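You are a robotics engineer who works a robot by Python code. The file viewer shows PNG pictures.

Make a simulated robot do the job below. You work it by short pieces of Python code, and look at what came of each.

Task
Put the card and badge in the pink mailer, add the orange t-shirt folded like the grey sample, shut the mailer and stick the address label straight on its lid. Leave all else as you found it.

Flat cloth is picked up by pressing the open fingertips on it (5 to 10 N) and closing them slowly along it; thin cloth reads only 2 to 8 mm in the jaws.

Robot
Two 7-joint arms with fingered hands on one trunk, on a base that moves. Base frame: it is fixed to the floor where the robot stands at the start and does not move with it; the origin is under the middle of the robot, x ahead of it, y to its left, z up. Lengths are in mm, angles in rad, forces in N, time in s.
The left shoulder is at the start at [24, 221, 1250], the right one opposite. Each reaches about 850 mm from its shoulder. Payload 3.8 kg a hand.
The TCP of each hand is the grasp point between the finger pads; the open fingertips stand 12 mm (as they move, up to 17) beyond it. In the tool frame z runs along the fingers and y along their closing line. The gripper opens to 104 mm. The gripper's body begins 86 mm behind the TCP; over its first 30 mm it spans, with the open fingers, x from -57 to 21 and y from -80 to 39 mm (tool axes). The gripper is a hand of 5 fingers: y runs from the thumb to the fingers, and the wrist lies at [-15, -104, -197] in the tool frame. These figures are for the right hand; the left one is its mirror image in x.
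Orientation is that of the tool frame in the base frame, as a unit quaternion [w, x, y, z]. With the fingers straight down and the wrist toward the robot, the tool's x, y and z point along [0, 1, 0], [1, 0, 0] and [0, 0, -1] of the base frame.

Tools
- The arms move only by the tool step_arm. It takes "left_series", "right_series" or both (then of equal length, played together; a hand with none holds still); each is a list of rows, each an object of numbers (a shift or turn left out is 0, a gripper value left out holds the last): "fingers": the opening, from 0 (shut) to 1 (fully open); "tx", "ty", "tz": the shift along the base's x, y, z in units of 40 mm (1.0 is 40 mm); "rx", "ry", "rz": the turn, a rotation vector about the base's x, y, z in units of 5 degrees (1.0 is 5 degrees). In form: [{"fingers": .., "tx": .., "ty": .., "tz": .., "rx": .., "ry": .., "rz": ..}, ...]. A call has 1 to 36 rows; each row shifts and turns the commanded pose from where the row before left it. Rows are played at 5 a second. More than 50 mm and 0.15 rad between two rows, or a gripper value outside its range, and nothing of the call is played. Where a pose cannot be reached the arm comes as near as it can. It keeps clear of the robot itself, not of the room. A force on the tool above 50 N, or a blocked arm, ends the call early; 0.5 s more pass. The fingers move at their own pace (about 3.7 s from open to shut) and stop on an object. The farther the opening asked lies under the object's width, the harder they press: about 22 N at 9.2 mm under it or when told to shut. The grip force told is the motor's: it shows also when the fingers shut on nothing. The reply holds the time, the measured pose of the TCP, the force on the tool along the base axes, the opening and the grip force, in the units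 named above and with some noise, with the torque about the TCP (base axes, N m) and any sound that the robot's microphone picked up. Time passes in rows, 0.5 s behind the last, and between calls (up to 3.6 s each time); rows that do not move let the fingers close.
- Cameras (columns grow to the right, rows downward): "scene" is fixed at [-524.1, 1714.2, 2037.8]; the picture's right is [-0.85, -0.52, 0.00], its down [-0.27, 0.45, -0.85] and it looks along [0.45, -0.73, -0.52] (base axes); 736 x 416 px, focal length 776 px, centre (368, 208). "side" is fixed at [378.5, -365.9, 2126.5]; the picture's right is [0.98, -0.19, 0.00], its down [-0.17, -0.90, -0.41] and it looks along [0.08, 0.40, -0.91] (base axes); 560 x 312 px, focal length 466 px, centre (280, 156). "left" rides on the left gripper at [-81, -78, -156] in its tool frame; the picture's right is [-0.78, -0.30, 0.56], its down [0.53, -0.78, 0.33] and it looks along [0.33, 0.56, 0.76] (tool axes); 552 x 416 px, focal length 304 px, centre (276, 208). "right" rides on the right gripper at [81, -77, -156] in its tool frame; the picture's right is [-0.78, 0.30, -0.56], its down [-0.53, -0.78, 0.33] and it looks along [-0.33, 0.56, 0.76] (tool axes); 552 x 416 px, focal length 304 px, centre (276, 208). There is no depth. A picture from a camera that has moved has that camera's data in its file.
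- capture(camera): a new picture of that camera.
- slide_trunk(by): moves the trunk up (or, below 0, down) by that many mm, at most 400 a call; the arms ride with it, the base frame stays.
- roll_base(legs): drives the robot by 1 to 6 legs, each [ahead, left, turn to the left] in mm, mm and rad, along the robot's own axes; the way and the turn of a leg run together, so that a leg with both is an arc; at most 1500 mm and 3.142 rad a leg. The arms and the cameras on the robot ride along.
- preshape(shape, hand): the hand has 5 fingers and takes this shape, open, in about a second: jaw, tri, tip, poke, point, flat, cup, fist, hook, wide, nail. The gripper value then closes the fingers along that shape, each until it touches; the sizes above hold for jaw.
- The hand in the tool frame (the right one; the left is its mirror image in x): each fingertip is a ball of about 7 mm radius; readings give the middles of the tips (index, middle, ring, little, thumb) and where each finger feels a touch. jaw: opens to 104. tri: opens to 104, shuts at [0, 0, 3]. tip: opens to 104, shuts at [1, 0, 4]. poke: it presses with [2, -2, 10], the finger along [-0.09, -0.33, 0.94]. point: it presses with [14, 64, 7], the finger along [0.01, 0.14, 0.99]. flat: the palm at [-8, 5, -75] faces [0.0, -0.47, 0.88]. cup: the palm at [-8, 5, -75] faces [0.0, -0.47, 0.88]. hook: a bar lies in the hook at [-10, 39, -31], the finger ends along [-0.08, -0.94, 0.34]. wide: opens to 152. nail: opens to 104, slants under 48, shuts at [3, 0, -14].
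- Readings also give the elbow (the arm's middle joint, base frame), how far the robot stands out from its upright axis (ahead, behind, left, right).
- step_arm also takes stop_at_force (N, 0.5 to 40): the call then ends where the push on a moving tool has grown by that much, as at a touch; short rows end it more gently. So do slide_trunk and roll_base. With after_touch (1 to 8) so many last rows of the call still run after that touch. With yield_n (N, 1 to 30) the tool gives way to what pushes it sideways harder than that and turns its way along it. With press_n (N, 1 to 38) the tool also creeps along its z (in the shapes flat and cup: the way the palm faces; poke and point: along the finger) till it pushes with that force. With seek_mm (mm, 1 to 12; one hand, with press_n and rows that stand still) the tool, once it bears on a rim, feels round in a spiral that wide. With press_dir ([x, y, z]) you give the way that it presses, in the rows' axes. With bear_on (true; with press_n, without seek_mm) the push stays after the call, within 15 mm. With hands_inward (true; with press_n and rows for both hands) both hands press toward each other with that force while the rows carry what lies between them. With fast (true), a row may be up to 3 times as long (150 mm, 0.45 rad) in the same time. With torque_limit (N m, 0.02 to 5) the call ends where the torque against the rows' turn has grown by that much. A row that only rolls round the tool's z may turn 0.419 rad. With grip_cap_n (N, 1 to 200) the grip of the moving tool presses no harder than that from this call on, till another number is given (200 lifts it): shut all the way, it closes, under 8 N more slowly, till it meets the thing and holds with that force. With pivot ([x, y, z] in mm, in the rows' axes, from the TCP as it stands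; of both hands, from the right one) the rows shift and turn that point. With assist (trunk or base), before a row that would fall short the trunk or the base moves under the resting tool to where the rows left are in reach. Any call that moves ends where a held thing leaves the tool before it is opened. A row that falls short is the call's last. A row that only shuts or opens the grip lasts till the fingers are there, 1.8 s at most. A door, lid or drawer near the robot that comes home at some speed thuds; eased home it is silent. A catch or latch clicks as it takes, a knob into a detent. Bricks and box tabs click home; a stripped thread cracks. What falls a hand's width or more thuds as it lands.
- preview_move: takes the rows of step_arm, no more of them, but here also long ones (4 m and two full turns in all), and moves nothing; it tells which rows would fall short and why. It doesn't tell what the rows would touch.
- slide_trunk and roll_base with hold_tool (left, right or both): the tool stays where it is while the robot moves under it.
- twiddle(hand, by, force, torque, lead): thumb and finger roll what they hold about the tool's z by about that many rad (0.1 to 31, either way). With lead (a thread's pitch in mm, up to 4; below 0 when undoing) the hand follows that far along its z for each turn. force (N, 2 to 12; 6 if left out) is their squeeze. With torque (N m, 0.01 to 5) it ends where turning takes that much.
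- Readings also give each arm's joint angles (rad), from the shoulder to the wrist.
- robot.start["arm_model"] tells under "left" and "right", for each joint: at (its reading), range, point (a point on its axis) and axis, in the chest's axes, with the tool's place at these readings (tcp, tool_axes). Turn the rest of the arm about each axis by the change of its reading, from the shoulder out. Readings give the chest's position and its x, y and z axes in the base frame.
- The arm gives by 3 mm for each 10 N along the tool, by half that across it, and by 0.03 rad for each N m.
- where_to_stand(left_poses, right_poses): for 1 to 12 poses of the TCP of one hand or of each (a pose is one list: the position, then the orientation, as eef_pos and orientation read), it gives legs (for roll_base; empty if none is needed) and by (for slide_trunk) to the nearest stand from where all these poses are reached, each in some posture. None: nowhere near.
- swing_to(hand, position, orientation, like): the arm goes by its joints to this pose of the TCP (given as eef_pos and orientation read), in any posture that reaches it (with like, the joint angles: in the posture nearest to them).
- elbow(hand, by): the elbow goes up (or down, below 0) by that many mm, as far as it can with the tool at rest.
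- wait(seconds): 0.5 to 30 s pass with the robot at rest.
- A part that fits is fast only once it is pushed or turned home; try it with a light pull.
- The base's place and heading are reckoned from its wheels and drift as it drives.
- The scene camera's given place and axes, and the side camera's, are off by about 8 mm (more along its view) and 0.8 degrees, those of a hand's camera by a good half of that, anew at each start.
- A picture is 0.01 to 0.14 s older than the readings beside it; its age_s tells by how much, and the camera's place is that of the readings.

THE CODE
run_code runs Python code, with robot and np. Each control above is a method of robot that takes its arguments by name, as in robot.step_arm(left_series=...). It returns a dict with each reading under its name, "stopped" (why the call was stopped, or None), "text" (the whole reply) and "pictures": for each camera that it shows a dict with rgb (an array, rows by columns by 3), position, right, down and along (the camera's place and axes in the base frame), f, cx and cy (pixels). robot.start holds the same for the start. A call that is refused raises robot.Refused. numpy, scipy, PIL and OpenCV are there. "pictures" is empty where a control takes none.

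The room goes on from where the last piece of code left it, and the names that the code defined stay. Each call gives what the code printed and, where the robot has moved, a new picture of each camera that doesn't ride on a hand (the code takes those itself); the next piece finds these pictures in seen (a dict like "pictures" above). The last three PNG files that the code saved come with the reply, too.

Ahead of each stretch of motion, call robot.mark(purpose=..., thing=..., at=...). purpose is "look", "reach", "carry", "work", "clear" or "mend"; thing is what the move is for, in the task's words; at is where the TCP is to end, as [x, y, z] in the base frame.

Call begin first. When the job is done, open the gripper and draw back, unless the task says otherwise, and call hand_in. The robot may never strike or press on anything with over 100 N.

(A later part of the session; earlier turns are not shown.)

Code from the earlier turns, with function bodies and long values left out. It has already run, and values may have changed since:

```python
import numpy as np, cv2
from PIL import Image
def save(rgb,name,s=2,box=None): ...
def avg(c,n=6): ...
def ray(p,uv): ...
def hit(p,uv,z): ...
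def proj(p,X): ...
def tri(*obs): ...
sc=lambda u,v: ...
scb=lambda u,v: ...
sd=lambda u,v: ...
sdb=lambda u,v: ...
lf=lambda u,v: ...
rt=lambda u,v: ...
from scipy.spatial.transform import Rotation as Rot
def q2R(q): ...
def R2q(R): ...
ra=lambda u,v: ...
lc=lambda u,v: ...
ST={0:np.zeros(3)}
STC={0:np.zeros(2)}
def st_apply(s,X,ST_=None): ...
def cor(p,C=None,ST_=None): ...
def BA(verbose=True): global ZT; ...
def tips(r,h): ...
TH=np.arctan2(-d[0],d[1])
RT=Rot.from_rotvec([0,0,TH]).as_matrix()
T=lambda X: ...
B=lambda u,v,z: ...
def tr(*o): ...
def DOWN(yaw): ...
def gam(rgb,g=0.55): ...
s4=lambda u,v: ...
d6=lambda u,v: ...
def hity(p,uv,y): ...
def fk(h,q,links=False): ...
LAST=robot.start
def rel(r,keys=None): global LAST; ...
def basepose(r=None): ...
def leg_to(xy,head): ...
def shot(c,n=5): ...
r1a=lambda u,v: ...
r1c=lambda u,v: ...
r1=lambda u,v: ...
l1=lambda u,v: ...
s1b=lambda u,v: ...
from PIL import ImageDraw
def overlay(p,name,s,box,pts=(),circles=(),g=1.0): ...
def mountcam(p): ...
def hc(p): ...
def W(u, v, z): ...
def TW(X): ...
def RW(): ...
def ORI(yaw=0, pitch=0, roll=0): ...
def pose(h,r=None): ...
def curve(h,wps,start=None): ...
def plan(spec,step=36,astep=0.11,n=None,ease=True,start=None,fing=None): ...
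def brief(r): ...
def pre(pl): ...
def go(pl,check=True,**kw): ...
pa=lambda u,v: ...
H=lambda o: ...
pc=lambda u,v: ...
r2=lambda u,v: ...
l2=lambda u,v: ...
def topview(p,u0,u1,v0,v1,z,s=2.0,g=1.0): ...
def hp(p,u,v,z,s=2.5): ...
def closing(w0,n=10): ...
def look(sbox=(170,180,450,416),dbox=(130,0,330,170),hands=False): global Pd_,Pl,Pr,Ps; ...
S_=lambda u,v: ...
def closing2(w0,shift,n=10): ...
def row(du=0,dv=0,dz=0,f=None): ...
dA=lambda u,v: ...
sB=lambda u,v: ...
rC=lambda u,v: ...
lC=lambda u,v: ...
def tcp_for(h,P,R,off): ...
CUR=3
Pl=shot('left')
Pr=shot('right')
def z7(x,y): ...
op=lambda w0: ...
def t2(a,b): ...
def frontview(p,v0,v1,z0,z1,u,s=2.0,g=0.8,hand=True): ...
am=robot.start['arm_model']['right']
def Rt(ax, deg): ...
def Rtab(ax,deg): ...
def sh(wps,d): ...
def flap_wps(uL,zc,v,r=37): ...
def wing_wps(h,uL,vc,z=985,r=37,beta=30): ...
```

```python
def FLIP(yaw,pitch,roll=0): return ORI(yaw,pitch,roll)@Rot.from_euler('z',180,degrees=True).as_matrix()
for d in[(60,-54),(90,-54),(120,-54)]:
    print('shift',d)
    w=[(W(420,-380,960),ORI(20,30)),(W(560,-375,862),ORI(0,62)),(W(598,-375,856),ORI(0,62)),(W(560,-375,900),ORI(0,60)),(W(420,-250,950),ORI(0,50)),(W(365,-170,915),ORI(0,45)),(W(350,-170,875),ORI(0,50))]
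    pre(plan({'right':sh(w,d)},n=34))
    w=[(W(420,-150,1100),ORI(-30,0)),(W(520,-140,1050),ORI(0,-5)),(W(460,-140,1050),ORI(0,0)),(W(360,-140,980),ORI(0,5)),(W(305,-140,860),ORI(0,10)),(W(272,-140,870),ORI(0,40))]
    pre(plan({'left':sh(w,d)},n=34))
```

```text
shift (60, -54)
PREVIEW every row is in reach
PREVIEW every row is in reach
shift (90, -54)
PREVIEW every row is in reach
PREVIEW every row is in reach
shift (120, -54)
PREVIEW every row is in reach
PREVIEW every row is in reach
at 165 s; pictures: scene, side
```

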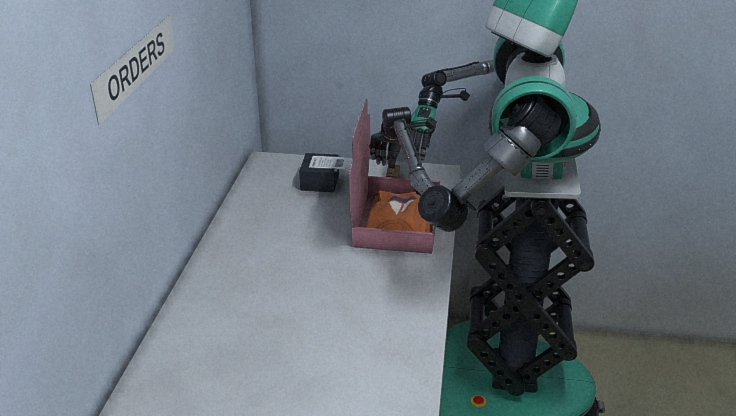

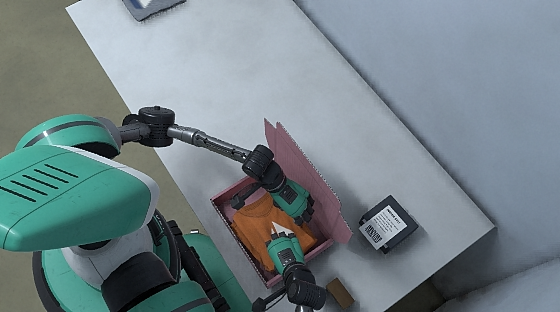

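```python
b=TW(np.r_[basepose()[0],0]); print(b)
leg=leg_to(W(b[0]-85,b[1]+60,0)[:2],TH-ST[CUR][2]); print(leg)
robot.mark(purpose='reach',thing='mailer lid',at=pose('left')[0].tolist())
r=rel(robot.roll_base(legs=[leg],hold_tool='both')); brief(r)
print(basepose(),TW(np.r_[basepose()[0],0]),r['stands out'])
old=CUR; c_new=basepose()[0]; X,_=st_apply(old,np.r_[c_new,0]); CUR=4; STC[4]=c_new; ST[4]=np.r_[X[:2]-c_new,ST[old][2]]
look(sbox=(280,90,500,290),dbox=(170,100,400,312),hands=True)
```

```text
[  38.9 -129.8    0. ]
[-85.05053928464629, 59.9283599772405, 0.0016853134435310668]
t 168.1 stopped=None
 left tcp(table) [ 438.1 -205.9  944.9] F [-0.4 -0.6 -0.7] grip 34.3/0.2N elbow [ 216.  145. 1075.] q [0.92, 0.06, -0.98, 1.4, 0.85, -1.25, -0.29]
 right tcp(table) [ 342.5 -286.1  949.9] F [ 0.1 -0.1  0.1] grip 29.7/0.1N elbow [  24. -543. 1108.] q [0.15, 1.07, -0.22, 2.0, 1.71, -1.19, -1.02]
(array([-15.2, -72.6]), 0.418) [-39.5 -71.    0. ] [540.0, 350.0, 320.0, 550.0]
at 168 s; pictures: scene, side, a.png, b.png, c.png
```

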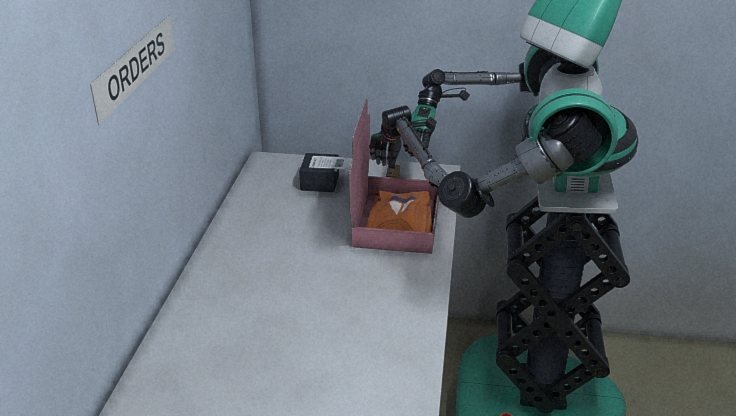

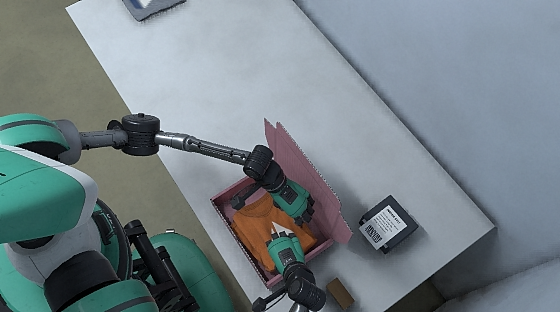

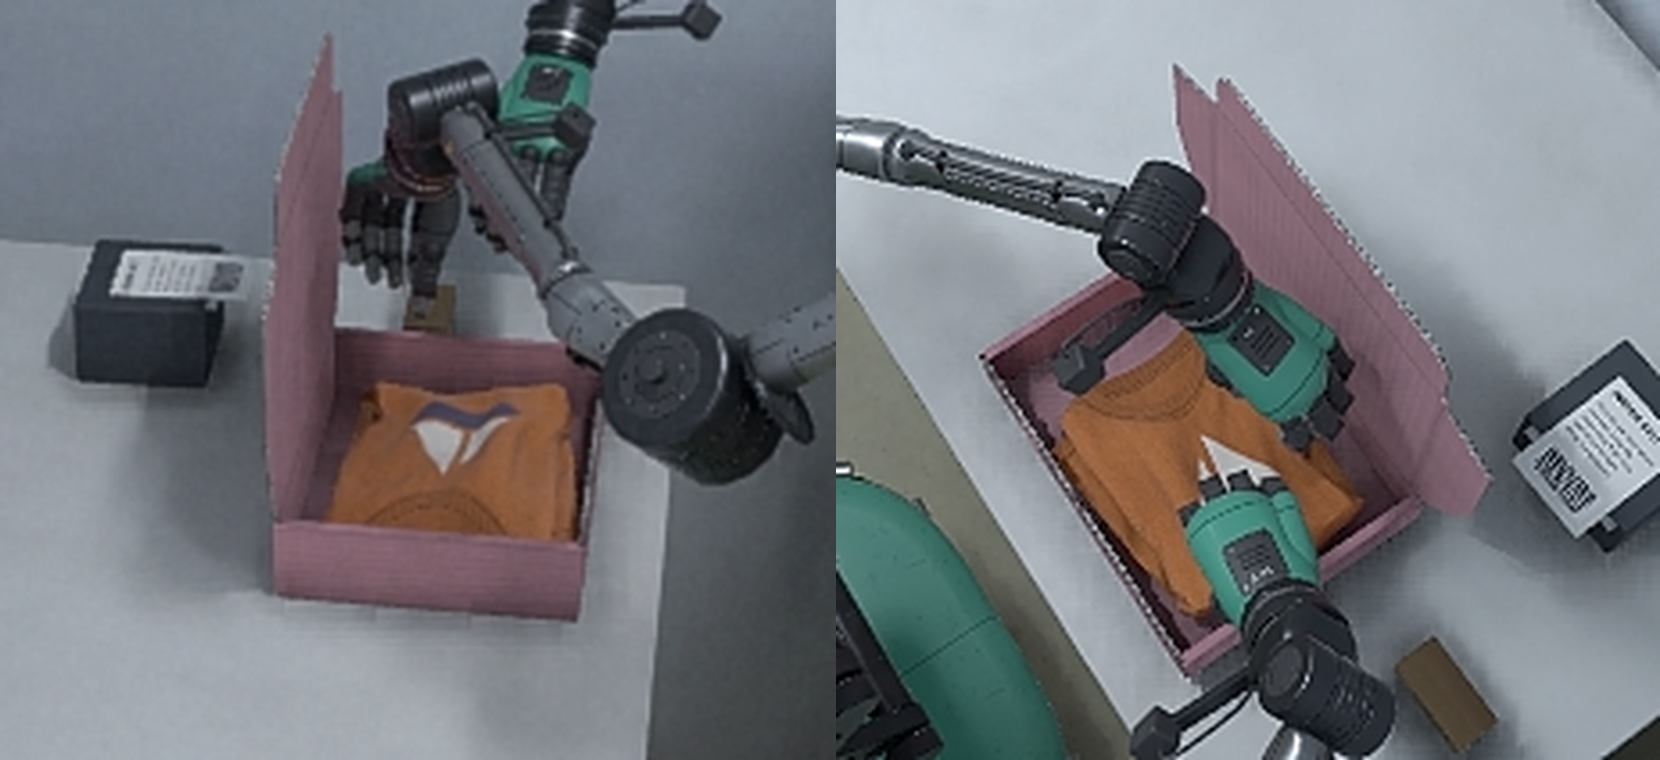

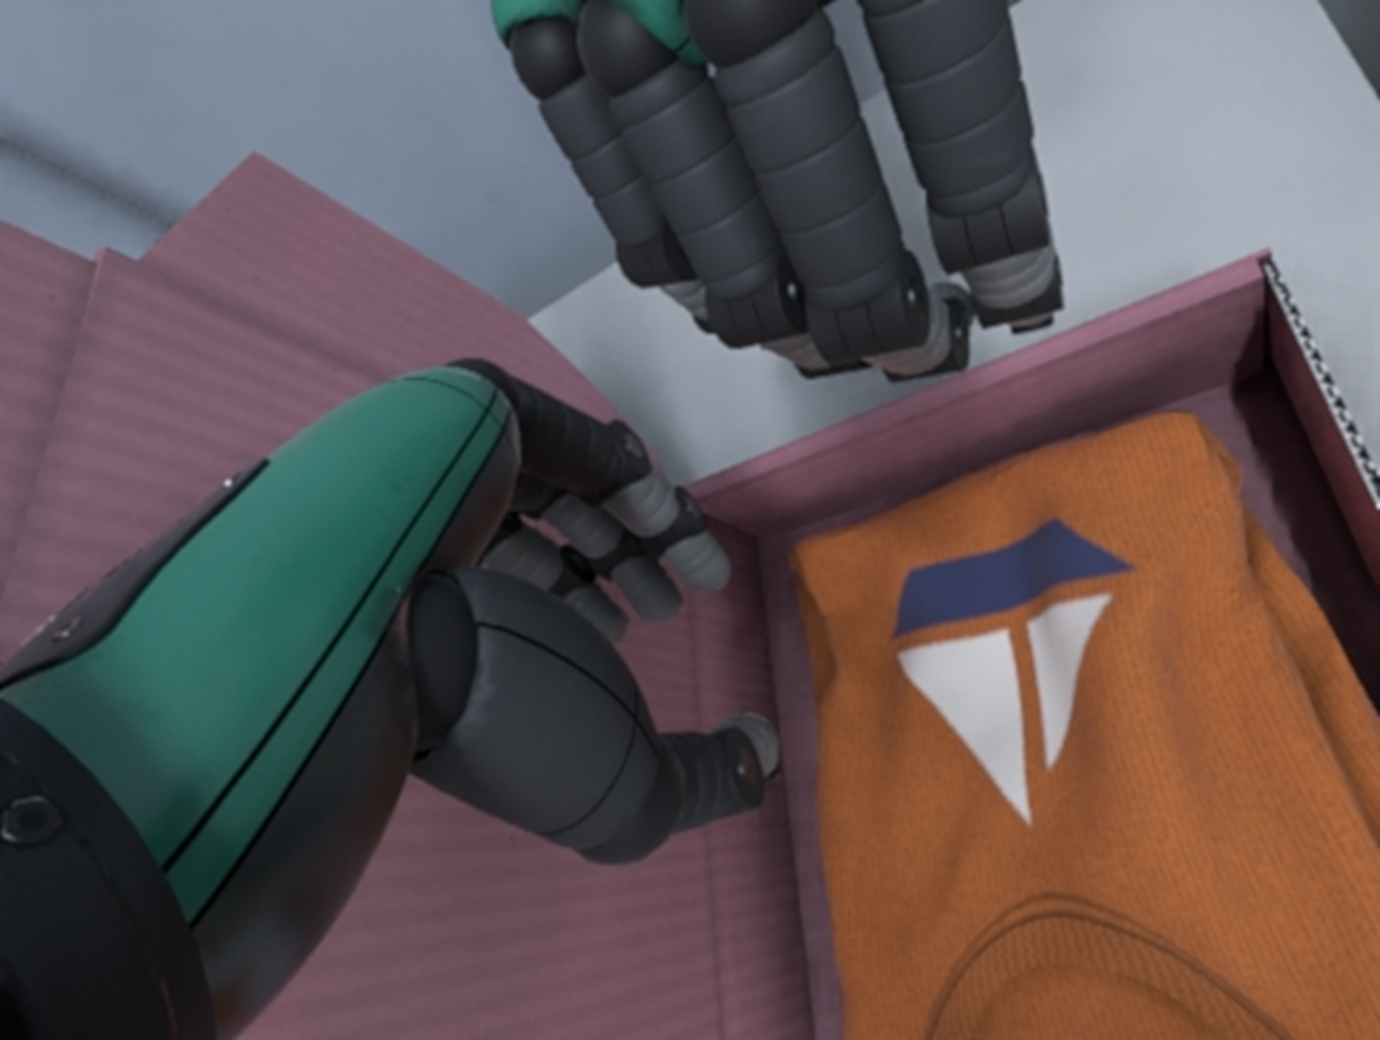

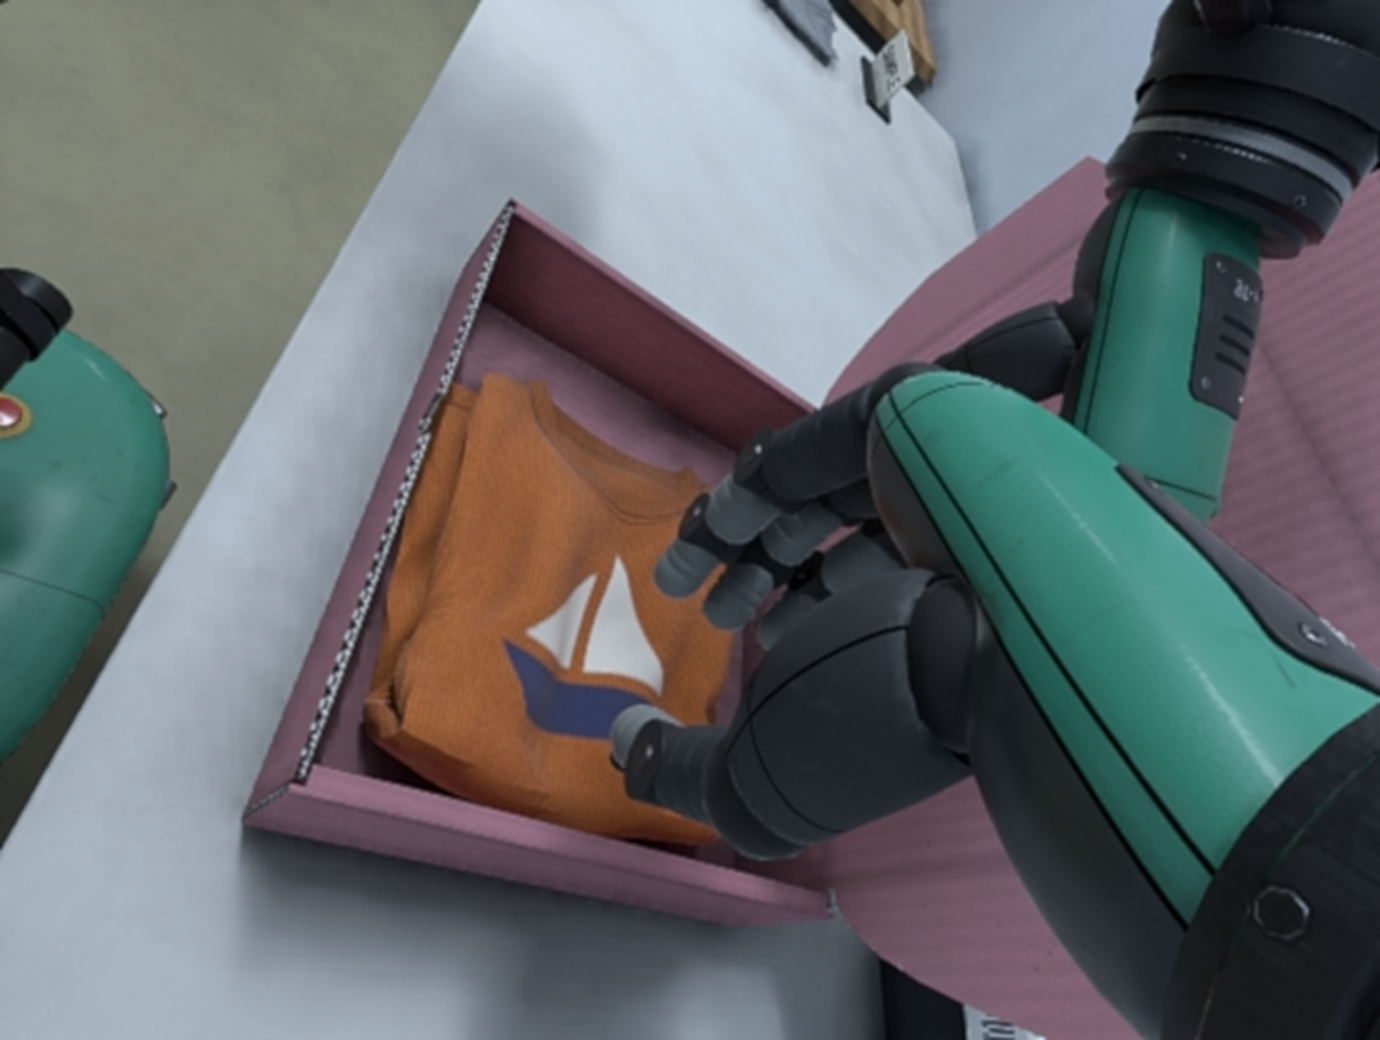

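```python
ST[4][:2]+=B(-2,1.2,0)[:2]
R0r=ORI(0,0,60); zt=RW().T@R0r[:,2]
preR=np.array([507,-299-37,985])-55*zt; print(preR)
tL=W(510,-120,1142)
robot.mark(purpose='reach',thing='mailer lid tuck flap',at=tL.tolist())
pl=plan({'left':[(W(408,-165,1045),ORI(-42,0,2)),(W(440,-132,1132),ORI(-12,0)),(tL,ORI(0,0))],
         'right':[(W(385,-345,985),ORI(52,6,18)),(W(450,-382,1008),ORI(18,2,46)),(W(*preR),R0r)]},step=34,astep=0.12,fing={'left':[(0.1,36/104)],'right':[(0.1,40/104)]})
print(len(pl['left_series']))
r=go(pl)
look(sbox=(280,40,500,290),dbox=(170,60,400,312),hands=True)
```

```text
[ 507.  -383.6 1012.5]
16
PREVIEW every row is in reach
t 171.8 stopped=None
 left tcp(table) [ 510.  -119.9 1143. ] F [-0.5  0.  -0.2] grip 36.8/0.1N elbow [ 271.  176. 1232.] q [1.52, 0.17, -1.18, 1.44, 0.82, -1.65, 1.08]
 right tcp(table) [ 506.7 -383.6 1013.4] F [-0.4 -0.   0.4] grip 39.2/0.0N elbow [  76. -512. 1086.] q [0.44, 0.89, -0.18, 1.33, 1.92, -1.04, 0.05]
  | left joints allow a turn about the tool's z of: [1.92, -1.222]
  | right joints allow a turn about the tool's z of: [2.094, -1.047]
at 172 s; pictures: scene, side, a.png, b.png, c.png
```

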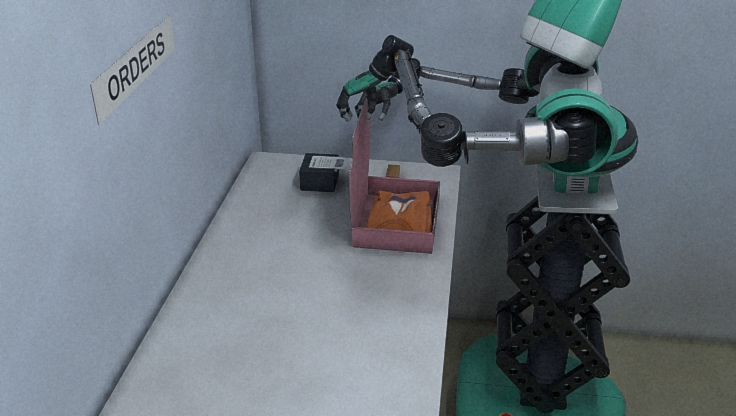

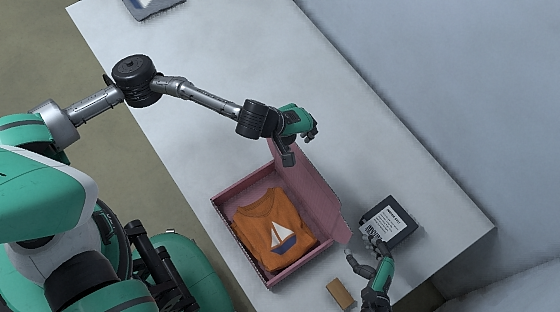

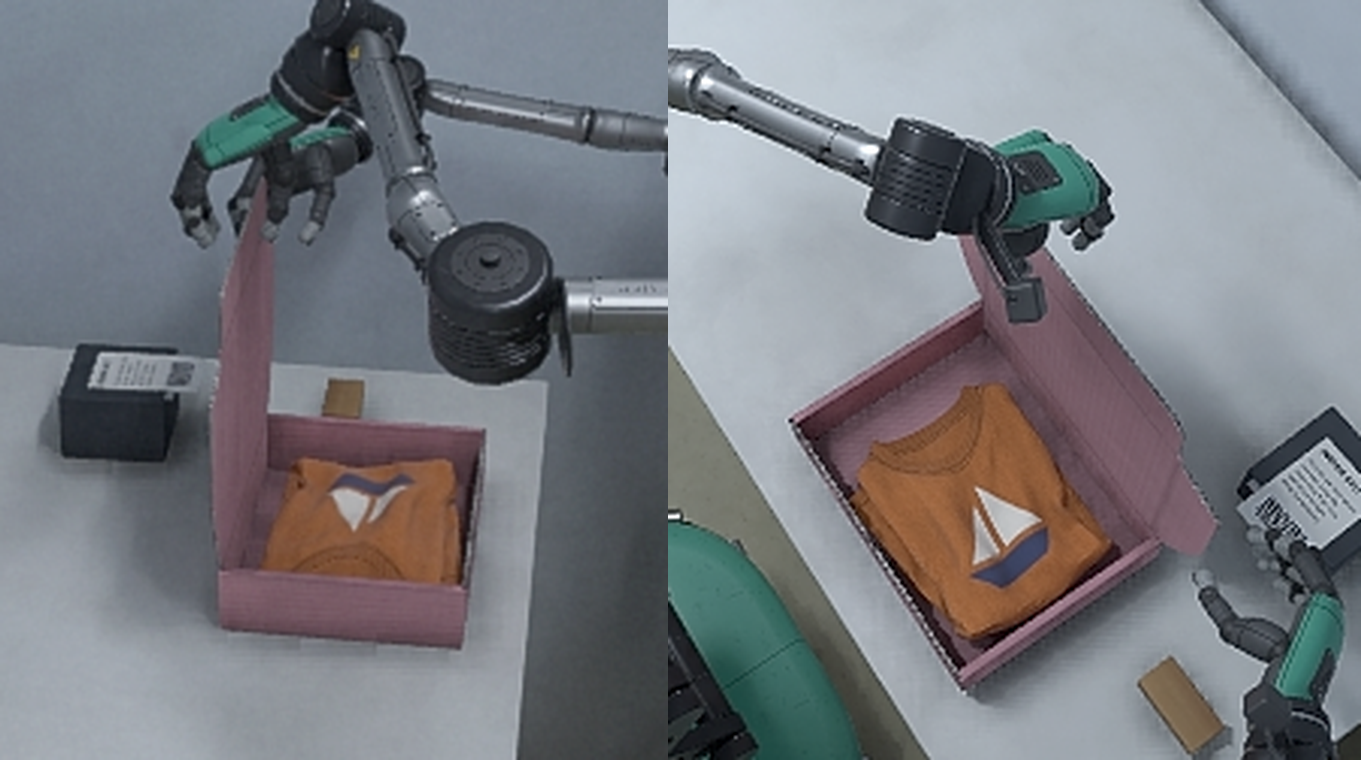

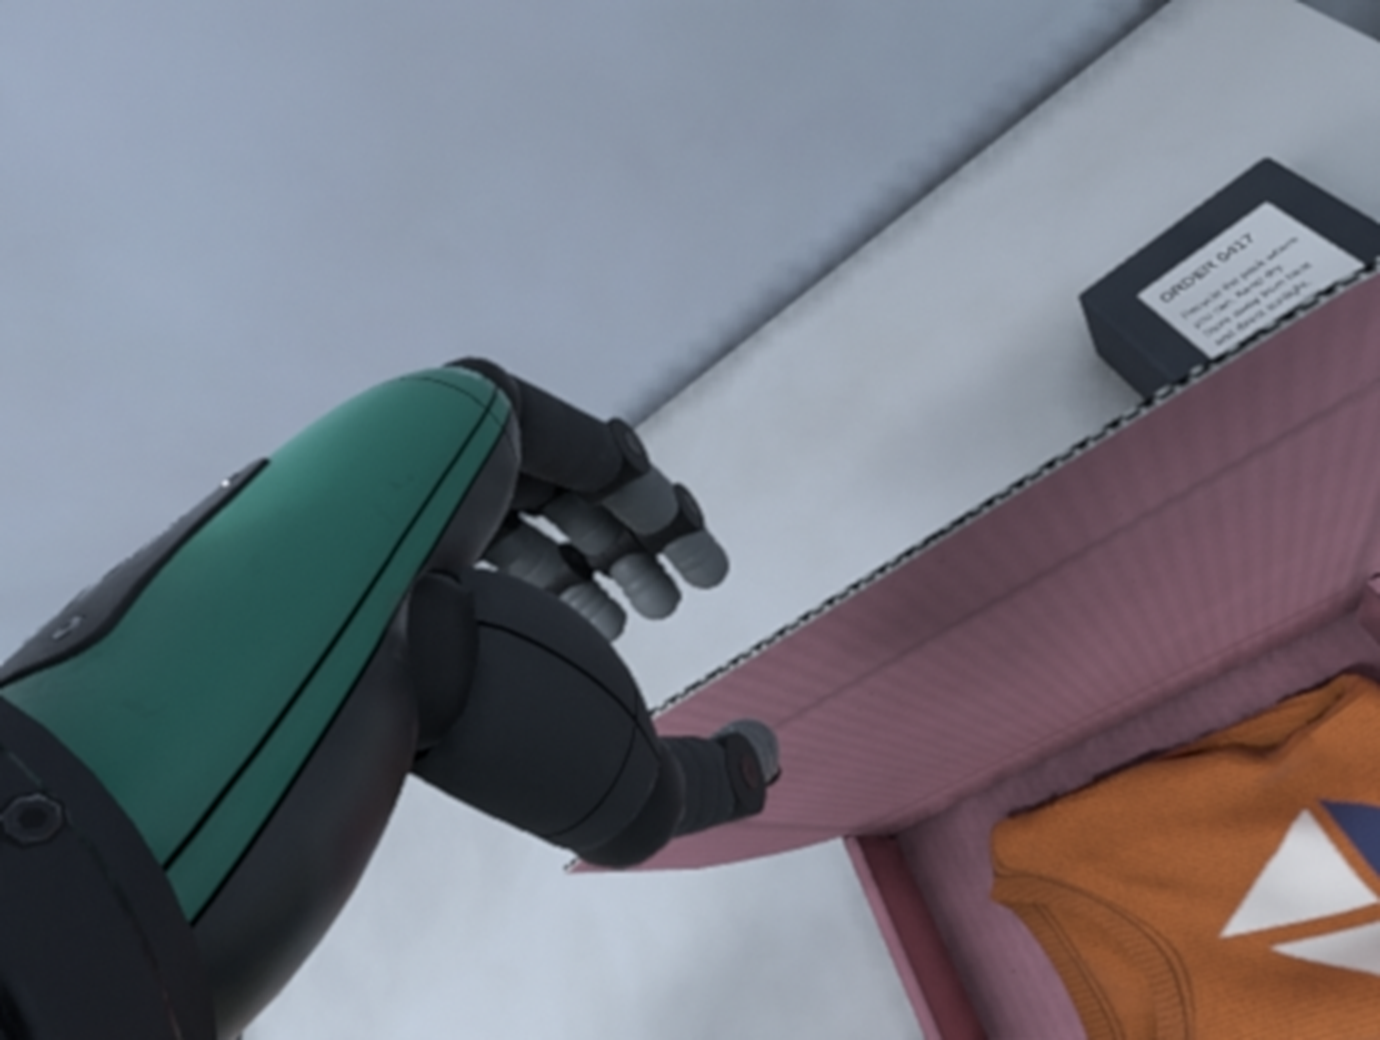

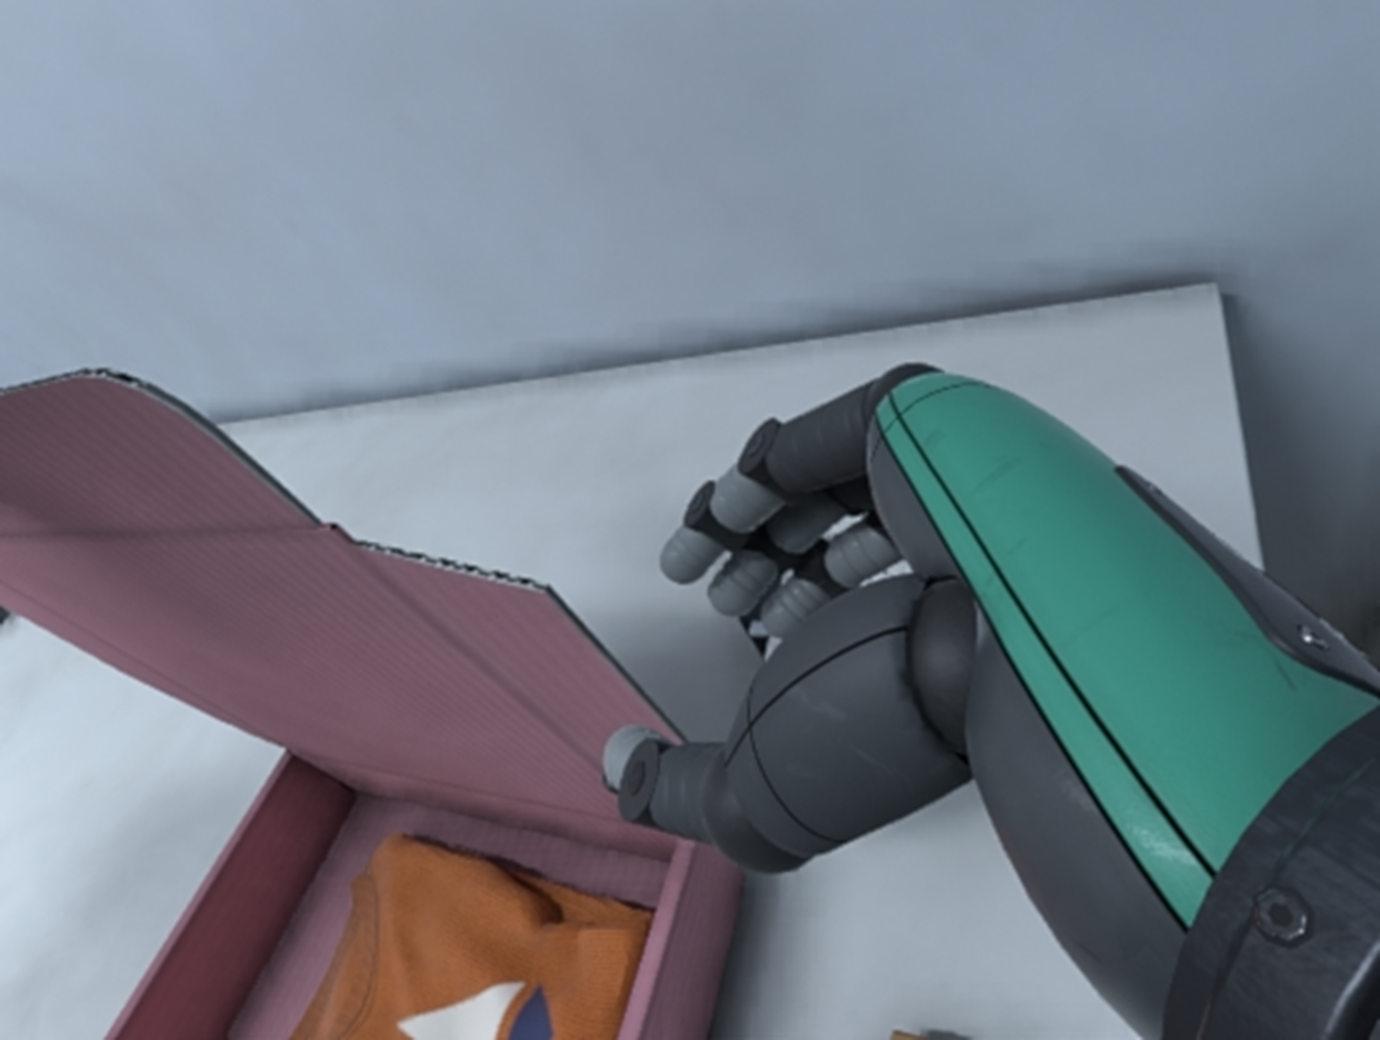

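```python
Pl1,Pr1,Pd1=Pl,Pr,Pd_
print('edge',[hp(Pl,x,y,1116).round(1).tolist() for x,y in[(660,708),(900,560),(1100,437),(1375,265)]])
print('crease',[hp(Pl,x,y,1066.5).round(1).tolist() for x,y in[(790,722),(1000,598),(1200,482),(1370,382)]])
print('hinge',[hp(Pl,x,y,848).round(1).tolist() for x,y in[(848,838),(1372,575)]])
def hpu(p,x,y,u,s=2.5):
    q=hc(p); d=q['along']+q['right']*(x/s-q['cx'])/q['f']+q['down']*(y/s-q['cy'])/q['f']; o=TW(q['position']); d=RW().T@d
    return o+d*(u-o[0])/d[0]
for u in(505,507,509): print(u,[hpu(Pr,x,y,u).round(1).tolist() for x,y in[(543,591),(352,544),(328,528),(675,738),(600,755)]])
print('R hinge',hp(Pr,290,748,844),hp(Pr,688,842,844),'floor',hp(Pr,357,792,782))
print('wing corner by z',hp(Pr,543,591,1036.5), 'lid corner',hp(Pr,328,528,1063))
save(gam(Pl['rgb'],0.8),'a.png',7,(420,50,552,170))
```

```text
edge [[515.5, -85.3, 1116.0], [516.3, -168.2, 1116.0], [516.8, -223.4, 1116.0], [517.9, -285.2, 1116.0]]
crease [[509.6, -102.1, 1066.5], [511.7, -180.8, 1066.5], [512.9, -242.3, 1066.5], [514.0, -287.0, 1066.5]]
hinge [[506.4, -19.9, 848.0], [511.6, -311.3, 848.0]]
505 [[505.0, -361.1, 1042.3], [505.0, -311.6, 1061.3], [505.0, -309.4, 1067.9], [505.0, -359.0, 961.7], [505.0, -314.9, 935.4]]
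507 [[507.0, -357.9, 1039.3], [507.0, -307.1, 1058.7], [507.0, -304.9, 1065.5], [507.0, -355.8, 956.5], [507.0, -310.6, 929.6]]
509 [[509.0, -354.8, 1036.2], [509.0, -302.7, 1056.1], [509.0, -300.5, 1063.1], [509.0, -352.6, 951.3], [509.0, -306.2, 923.7]]
R hinge [508.9 -14.4 844. ] [ 504.  -309.9  844. ] floor [505.1 -17.6 782. ]
wing corner by z [ 508.8 -355.1 1036.5] lid corner [ 509.1 -300.3 1063. ]
at 172 s; pictures: a.png
```

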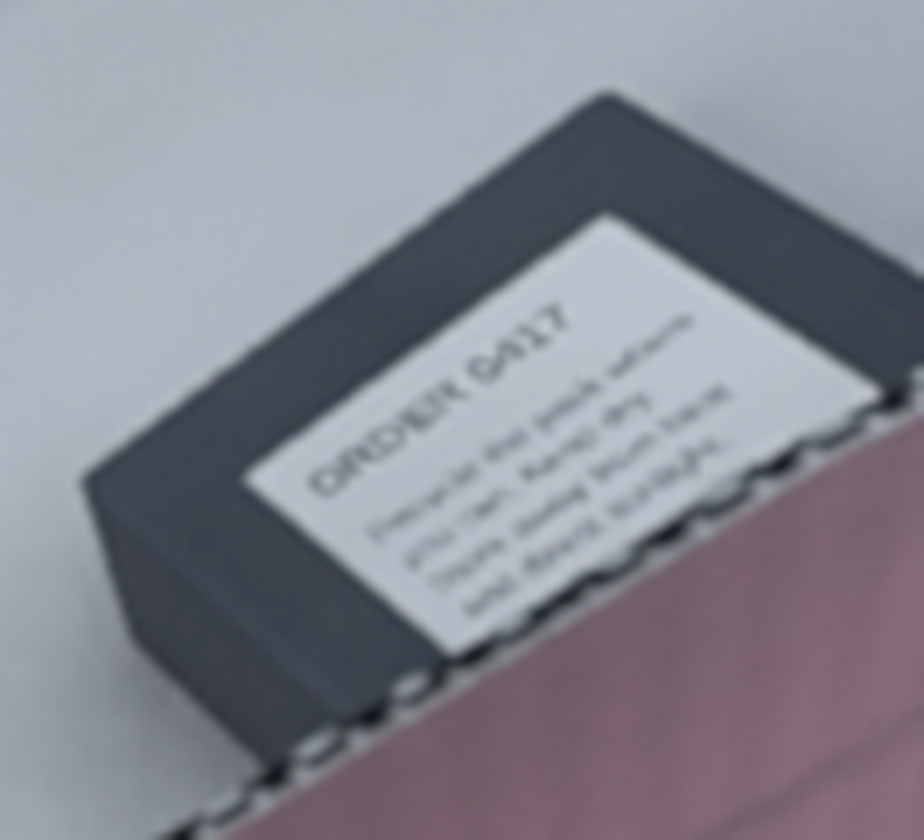

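```python
frontview(Pr,-380,-100,900,1150,509,4).save('a.png'); frontview(Pl,-330,40,900,1150,510.5,3.4).save('b.png')
print([hpu(Pr,x,y,509).round(1).tolist() for x,y in[(0,398),(90,379),(130,388),(175,411),(215,441)]])
```

```text
[[509.0, -230.3, 1119.0], [509.0, -277.5, 1118.3], [509.0, -288.0, 1114.0], [509.0, -294.2, 1106.1], [509.0, -295.9, 1096.1]]
at 172 s; pictures: a.png, b.png
```

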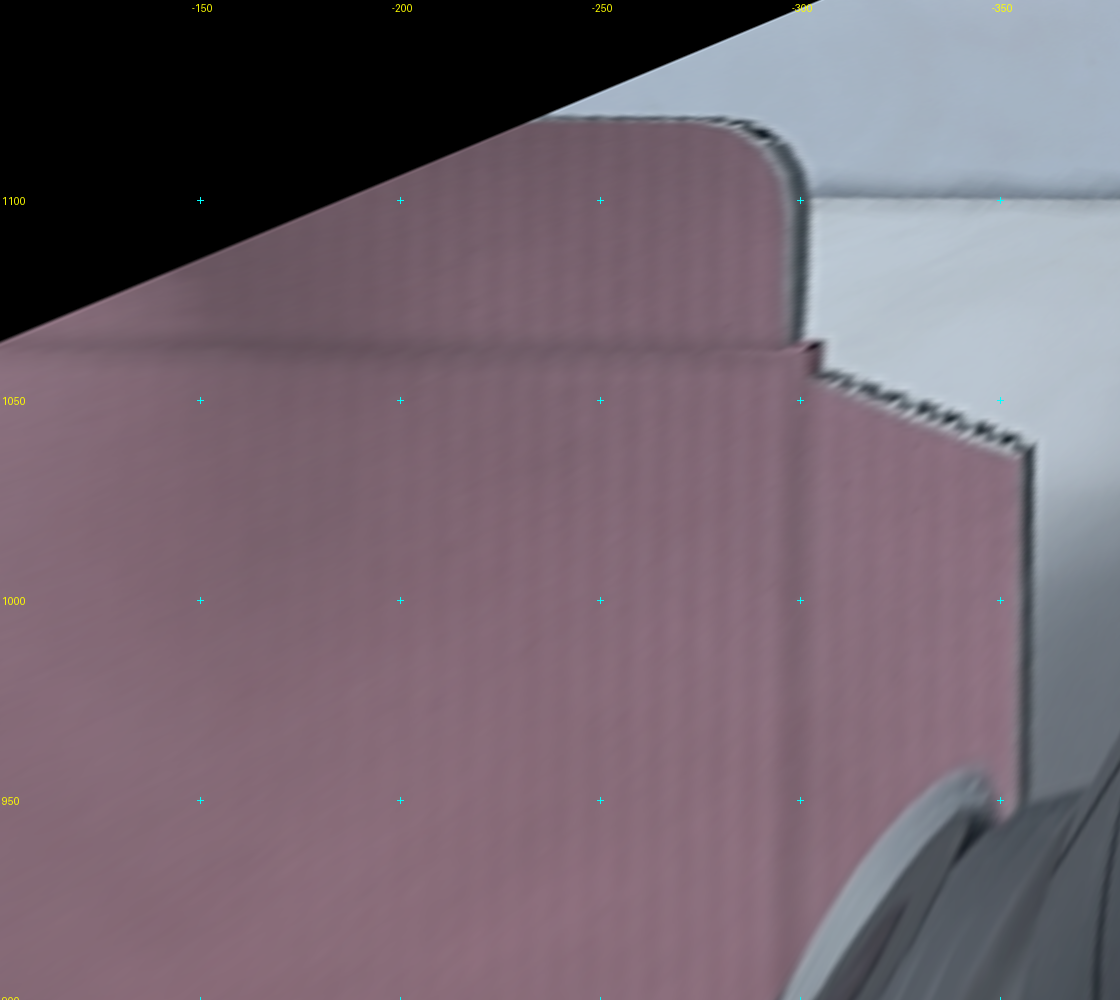

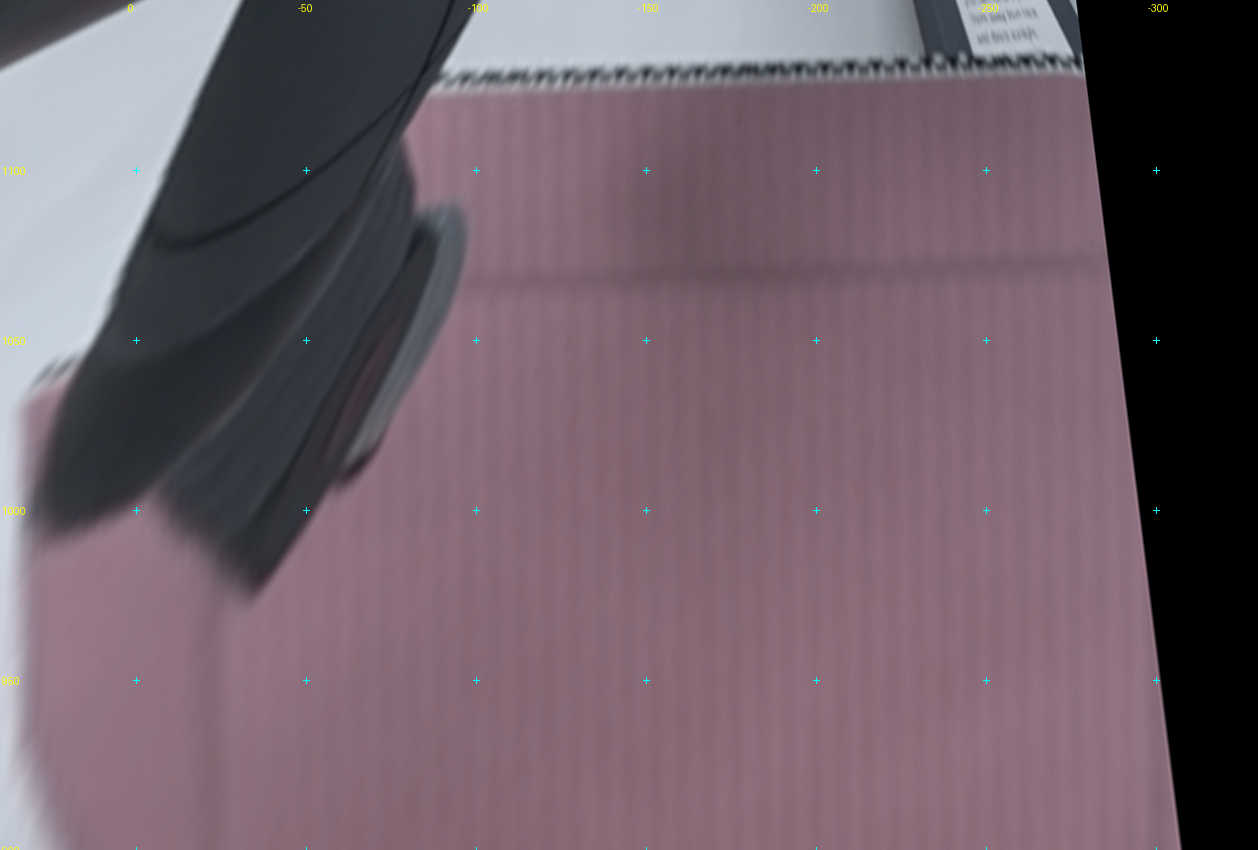

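```python
def rows_from(h,ps,start=None,fing=None):
    p0,R0=start or pose(h); rows=[]
    for p,R in ps:
        d=(p-p0)/40; a=np.degrees(Rot.from_matrix(R@R0.T).as_rotvec())/5
        rows.append(dict(zip(['tx','ty','tz','rx','ry','rz'],[float(k) for k in np.r_[d,a]]))); p0,R0=p,R
    for i,f in (fing or {}).items(): rows[i]['fingers']=float(f/104)
    return rows
def eased(n):
    w=np.ones(n); w[0]=0.5; w[-1]=0.5; return np.cumsum(w)/w.sum()
CF=np.array([511.5,-120,1066.5]); rF=43
P1=W(*(CF+[0,0,rF])); R1=ORI(0.7,0)
robot.mark(purpose='reach',thing='mailer lid tuck flap',at=P1.tolist())
pl=plan({'left':[(P1,R1)]},n=3,fing={'left':[(0.4,22/104)]})
pl['left_series']+=[{'fingers':8/104},{'fingers':0.0},{},{}]
r=go(pl); print(r['left_fingertips'],r['left_moment'])
look(sbox=(280,40,500,290),dbox=(170,60,400,312),hands=True)
```

```text
PREVIEW every row is in reach
t 174.5 stopped=None
 left tcp(table) [ 511.1 -120.  1109. ] F [-0.1  0.5  0.5] grip 6.3/21.9N elbow [ 270.  178. 1215.] q [1.47, 0.18, -1.22, 1.45, 0.77, -1.62, 1.12]
 right tcp(table) [ 506.7 -383.5 1013.5] F [-0.3  0.3 -0.1] grip 39.2/0.0N elbow [  77. -513. 1086.] q [0.44, 0.89, -0.18, 1.33, 1.92, -1.04, 0.05]
  | left_mean force: [0.03, -0.17, -0.42]
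  | left_touch: [[-4.8, 2.4, 2.5], [9.6, 2.6, 2.6], [26.9, 2.7, 0.0], [42.9, 3.3, -12.7], [-0.5, -0.4, 1.8]]
  | right_mean force: [-0.42, 0.2, 0.01]
  | left joints allow a turn about the tool's z of: [1.92, -1.222]
[[-5.1, 8.1, 2.9], [10.0, 7.8, 2.7], [27.0, 7.5, 0.5], [42.8, 7.6, -11.9], [-0.7, -4.3, 1.1]] [0.01, -0.01, -0.09]
at 175 s; pictures: scene, side, a.png, b.png, c.png
```

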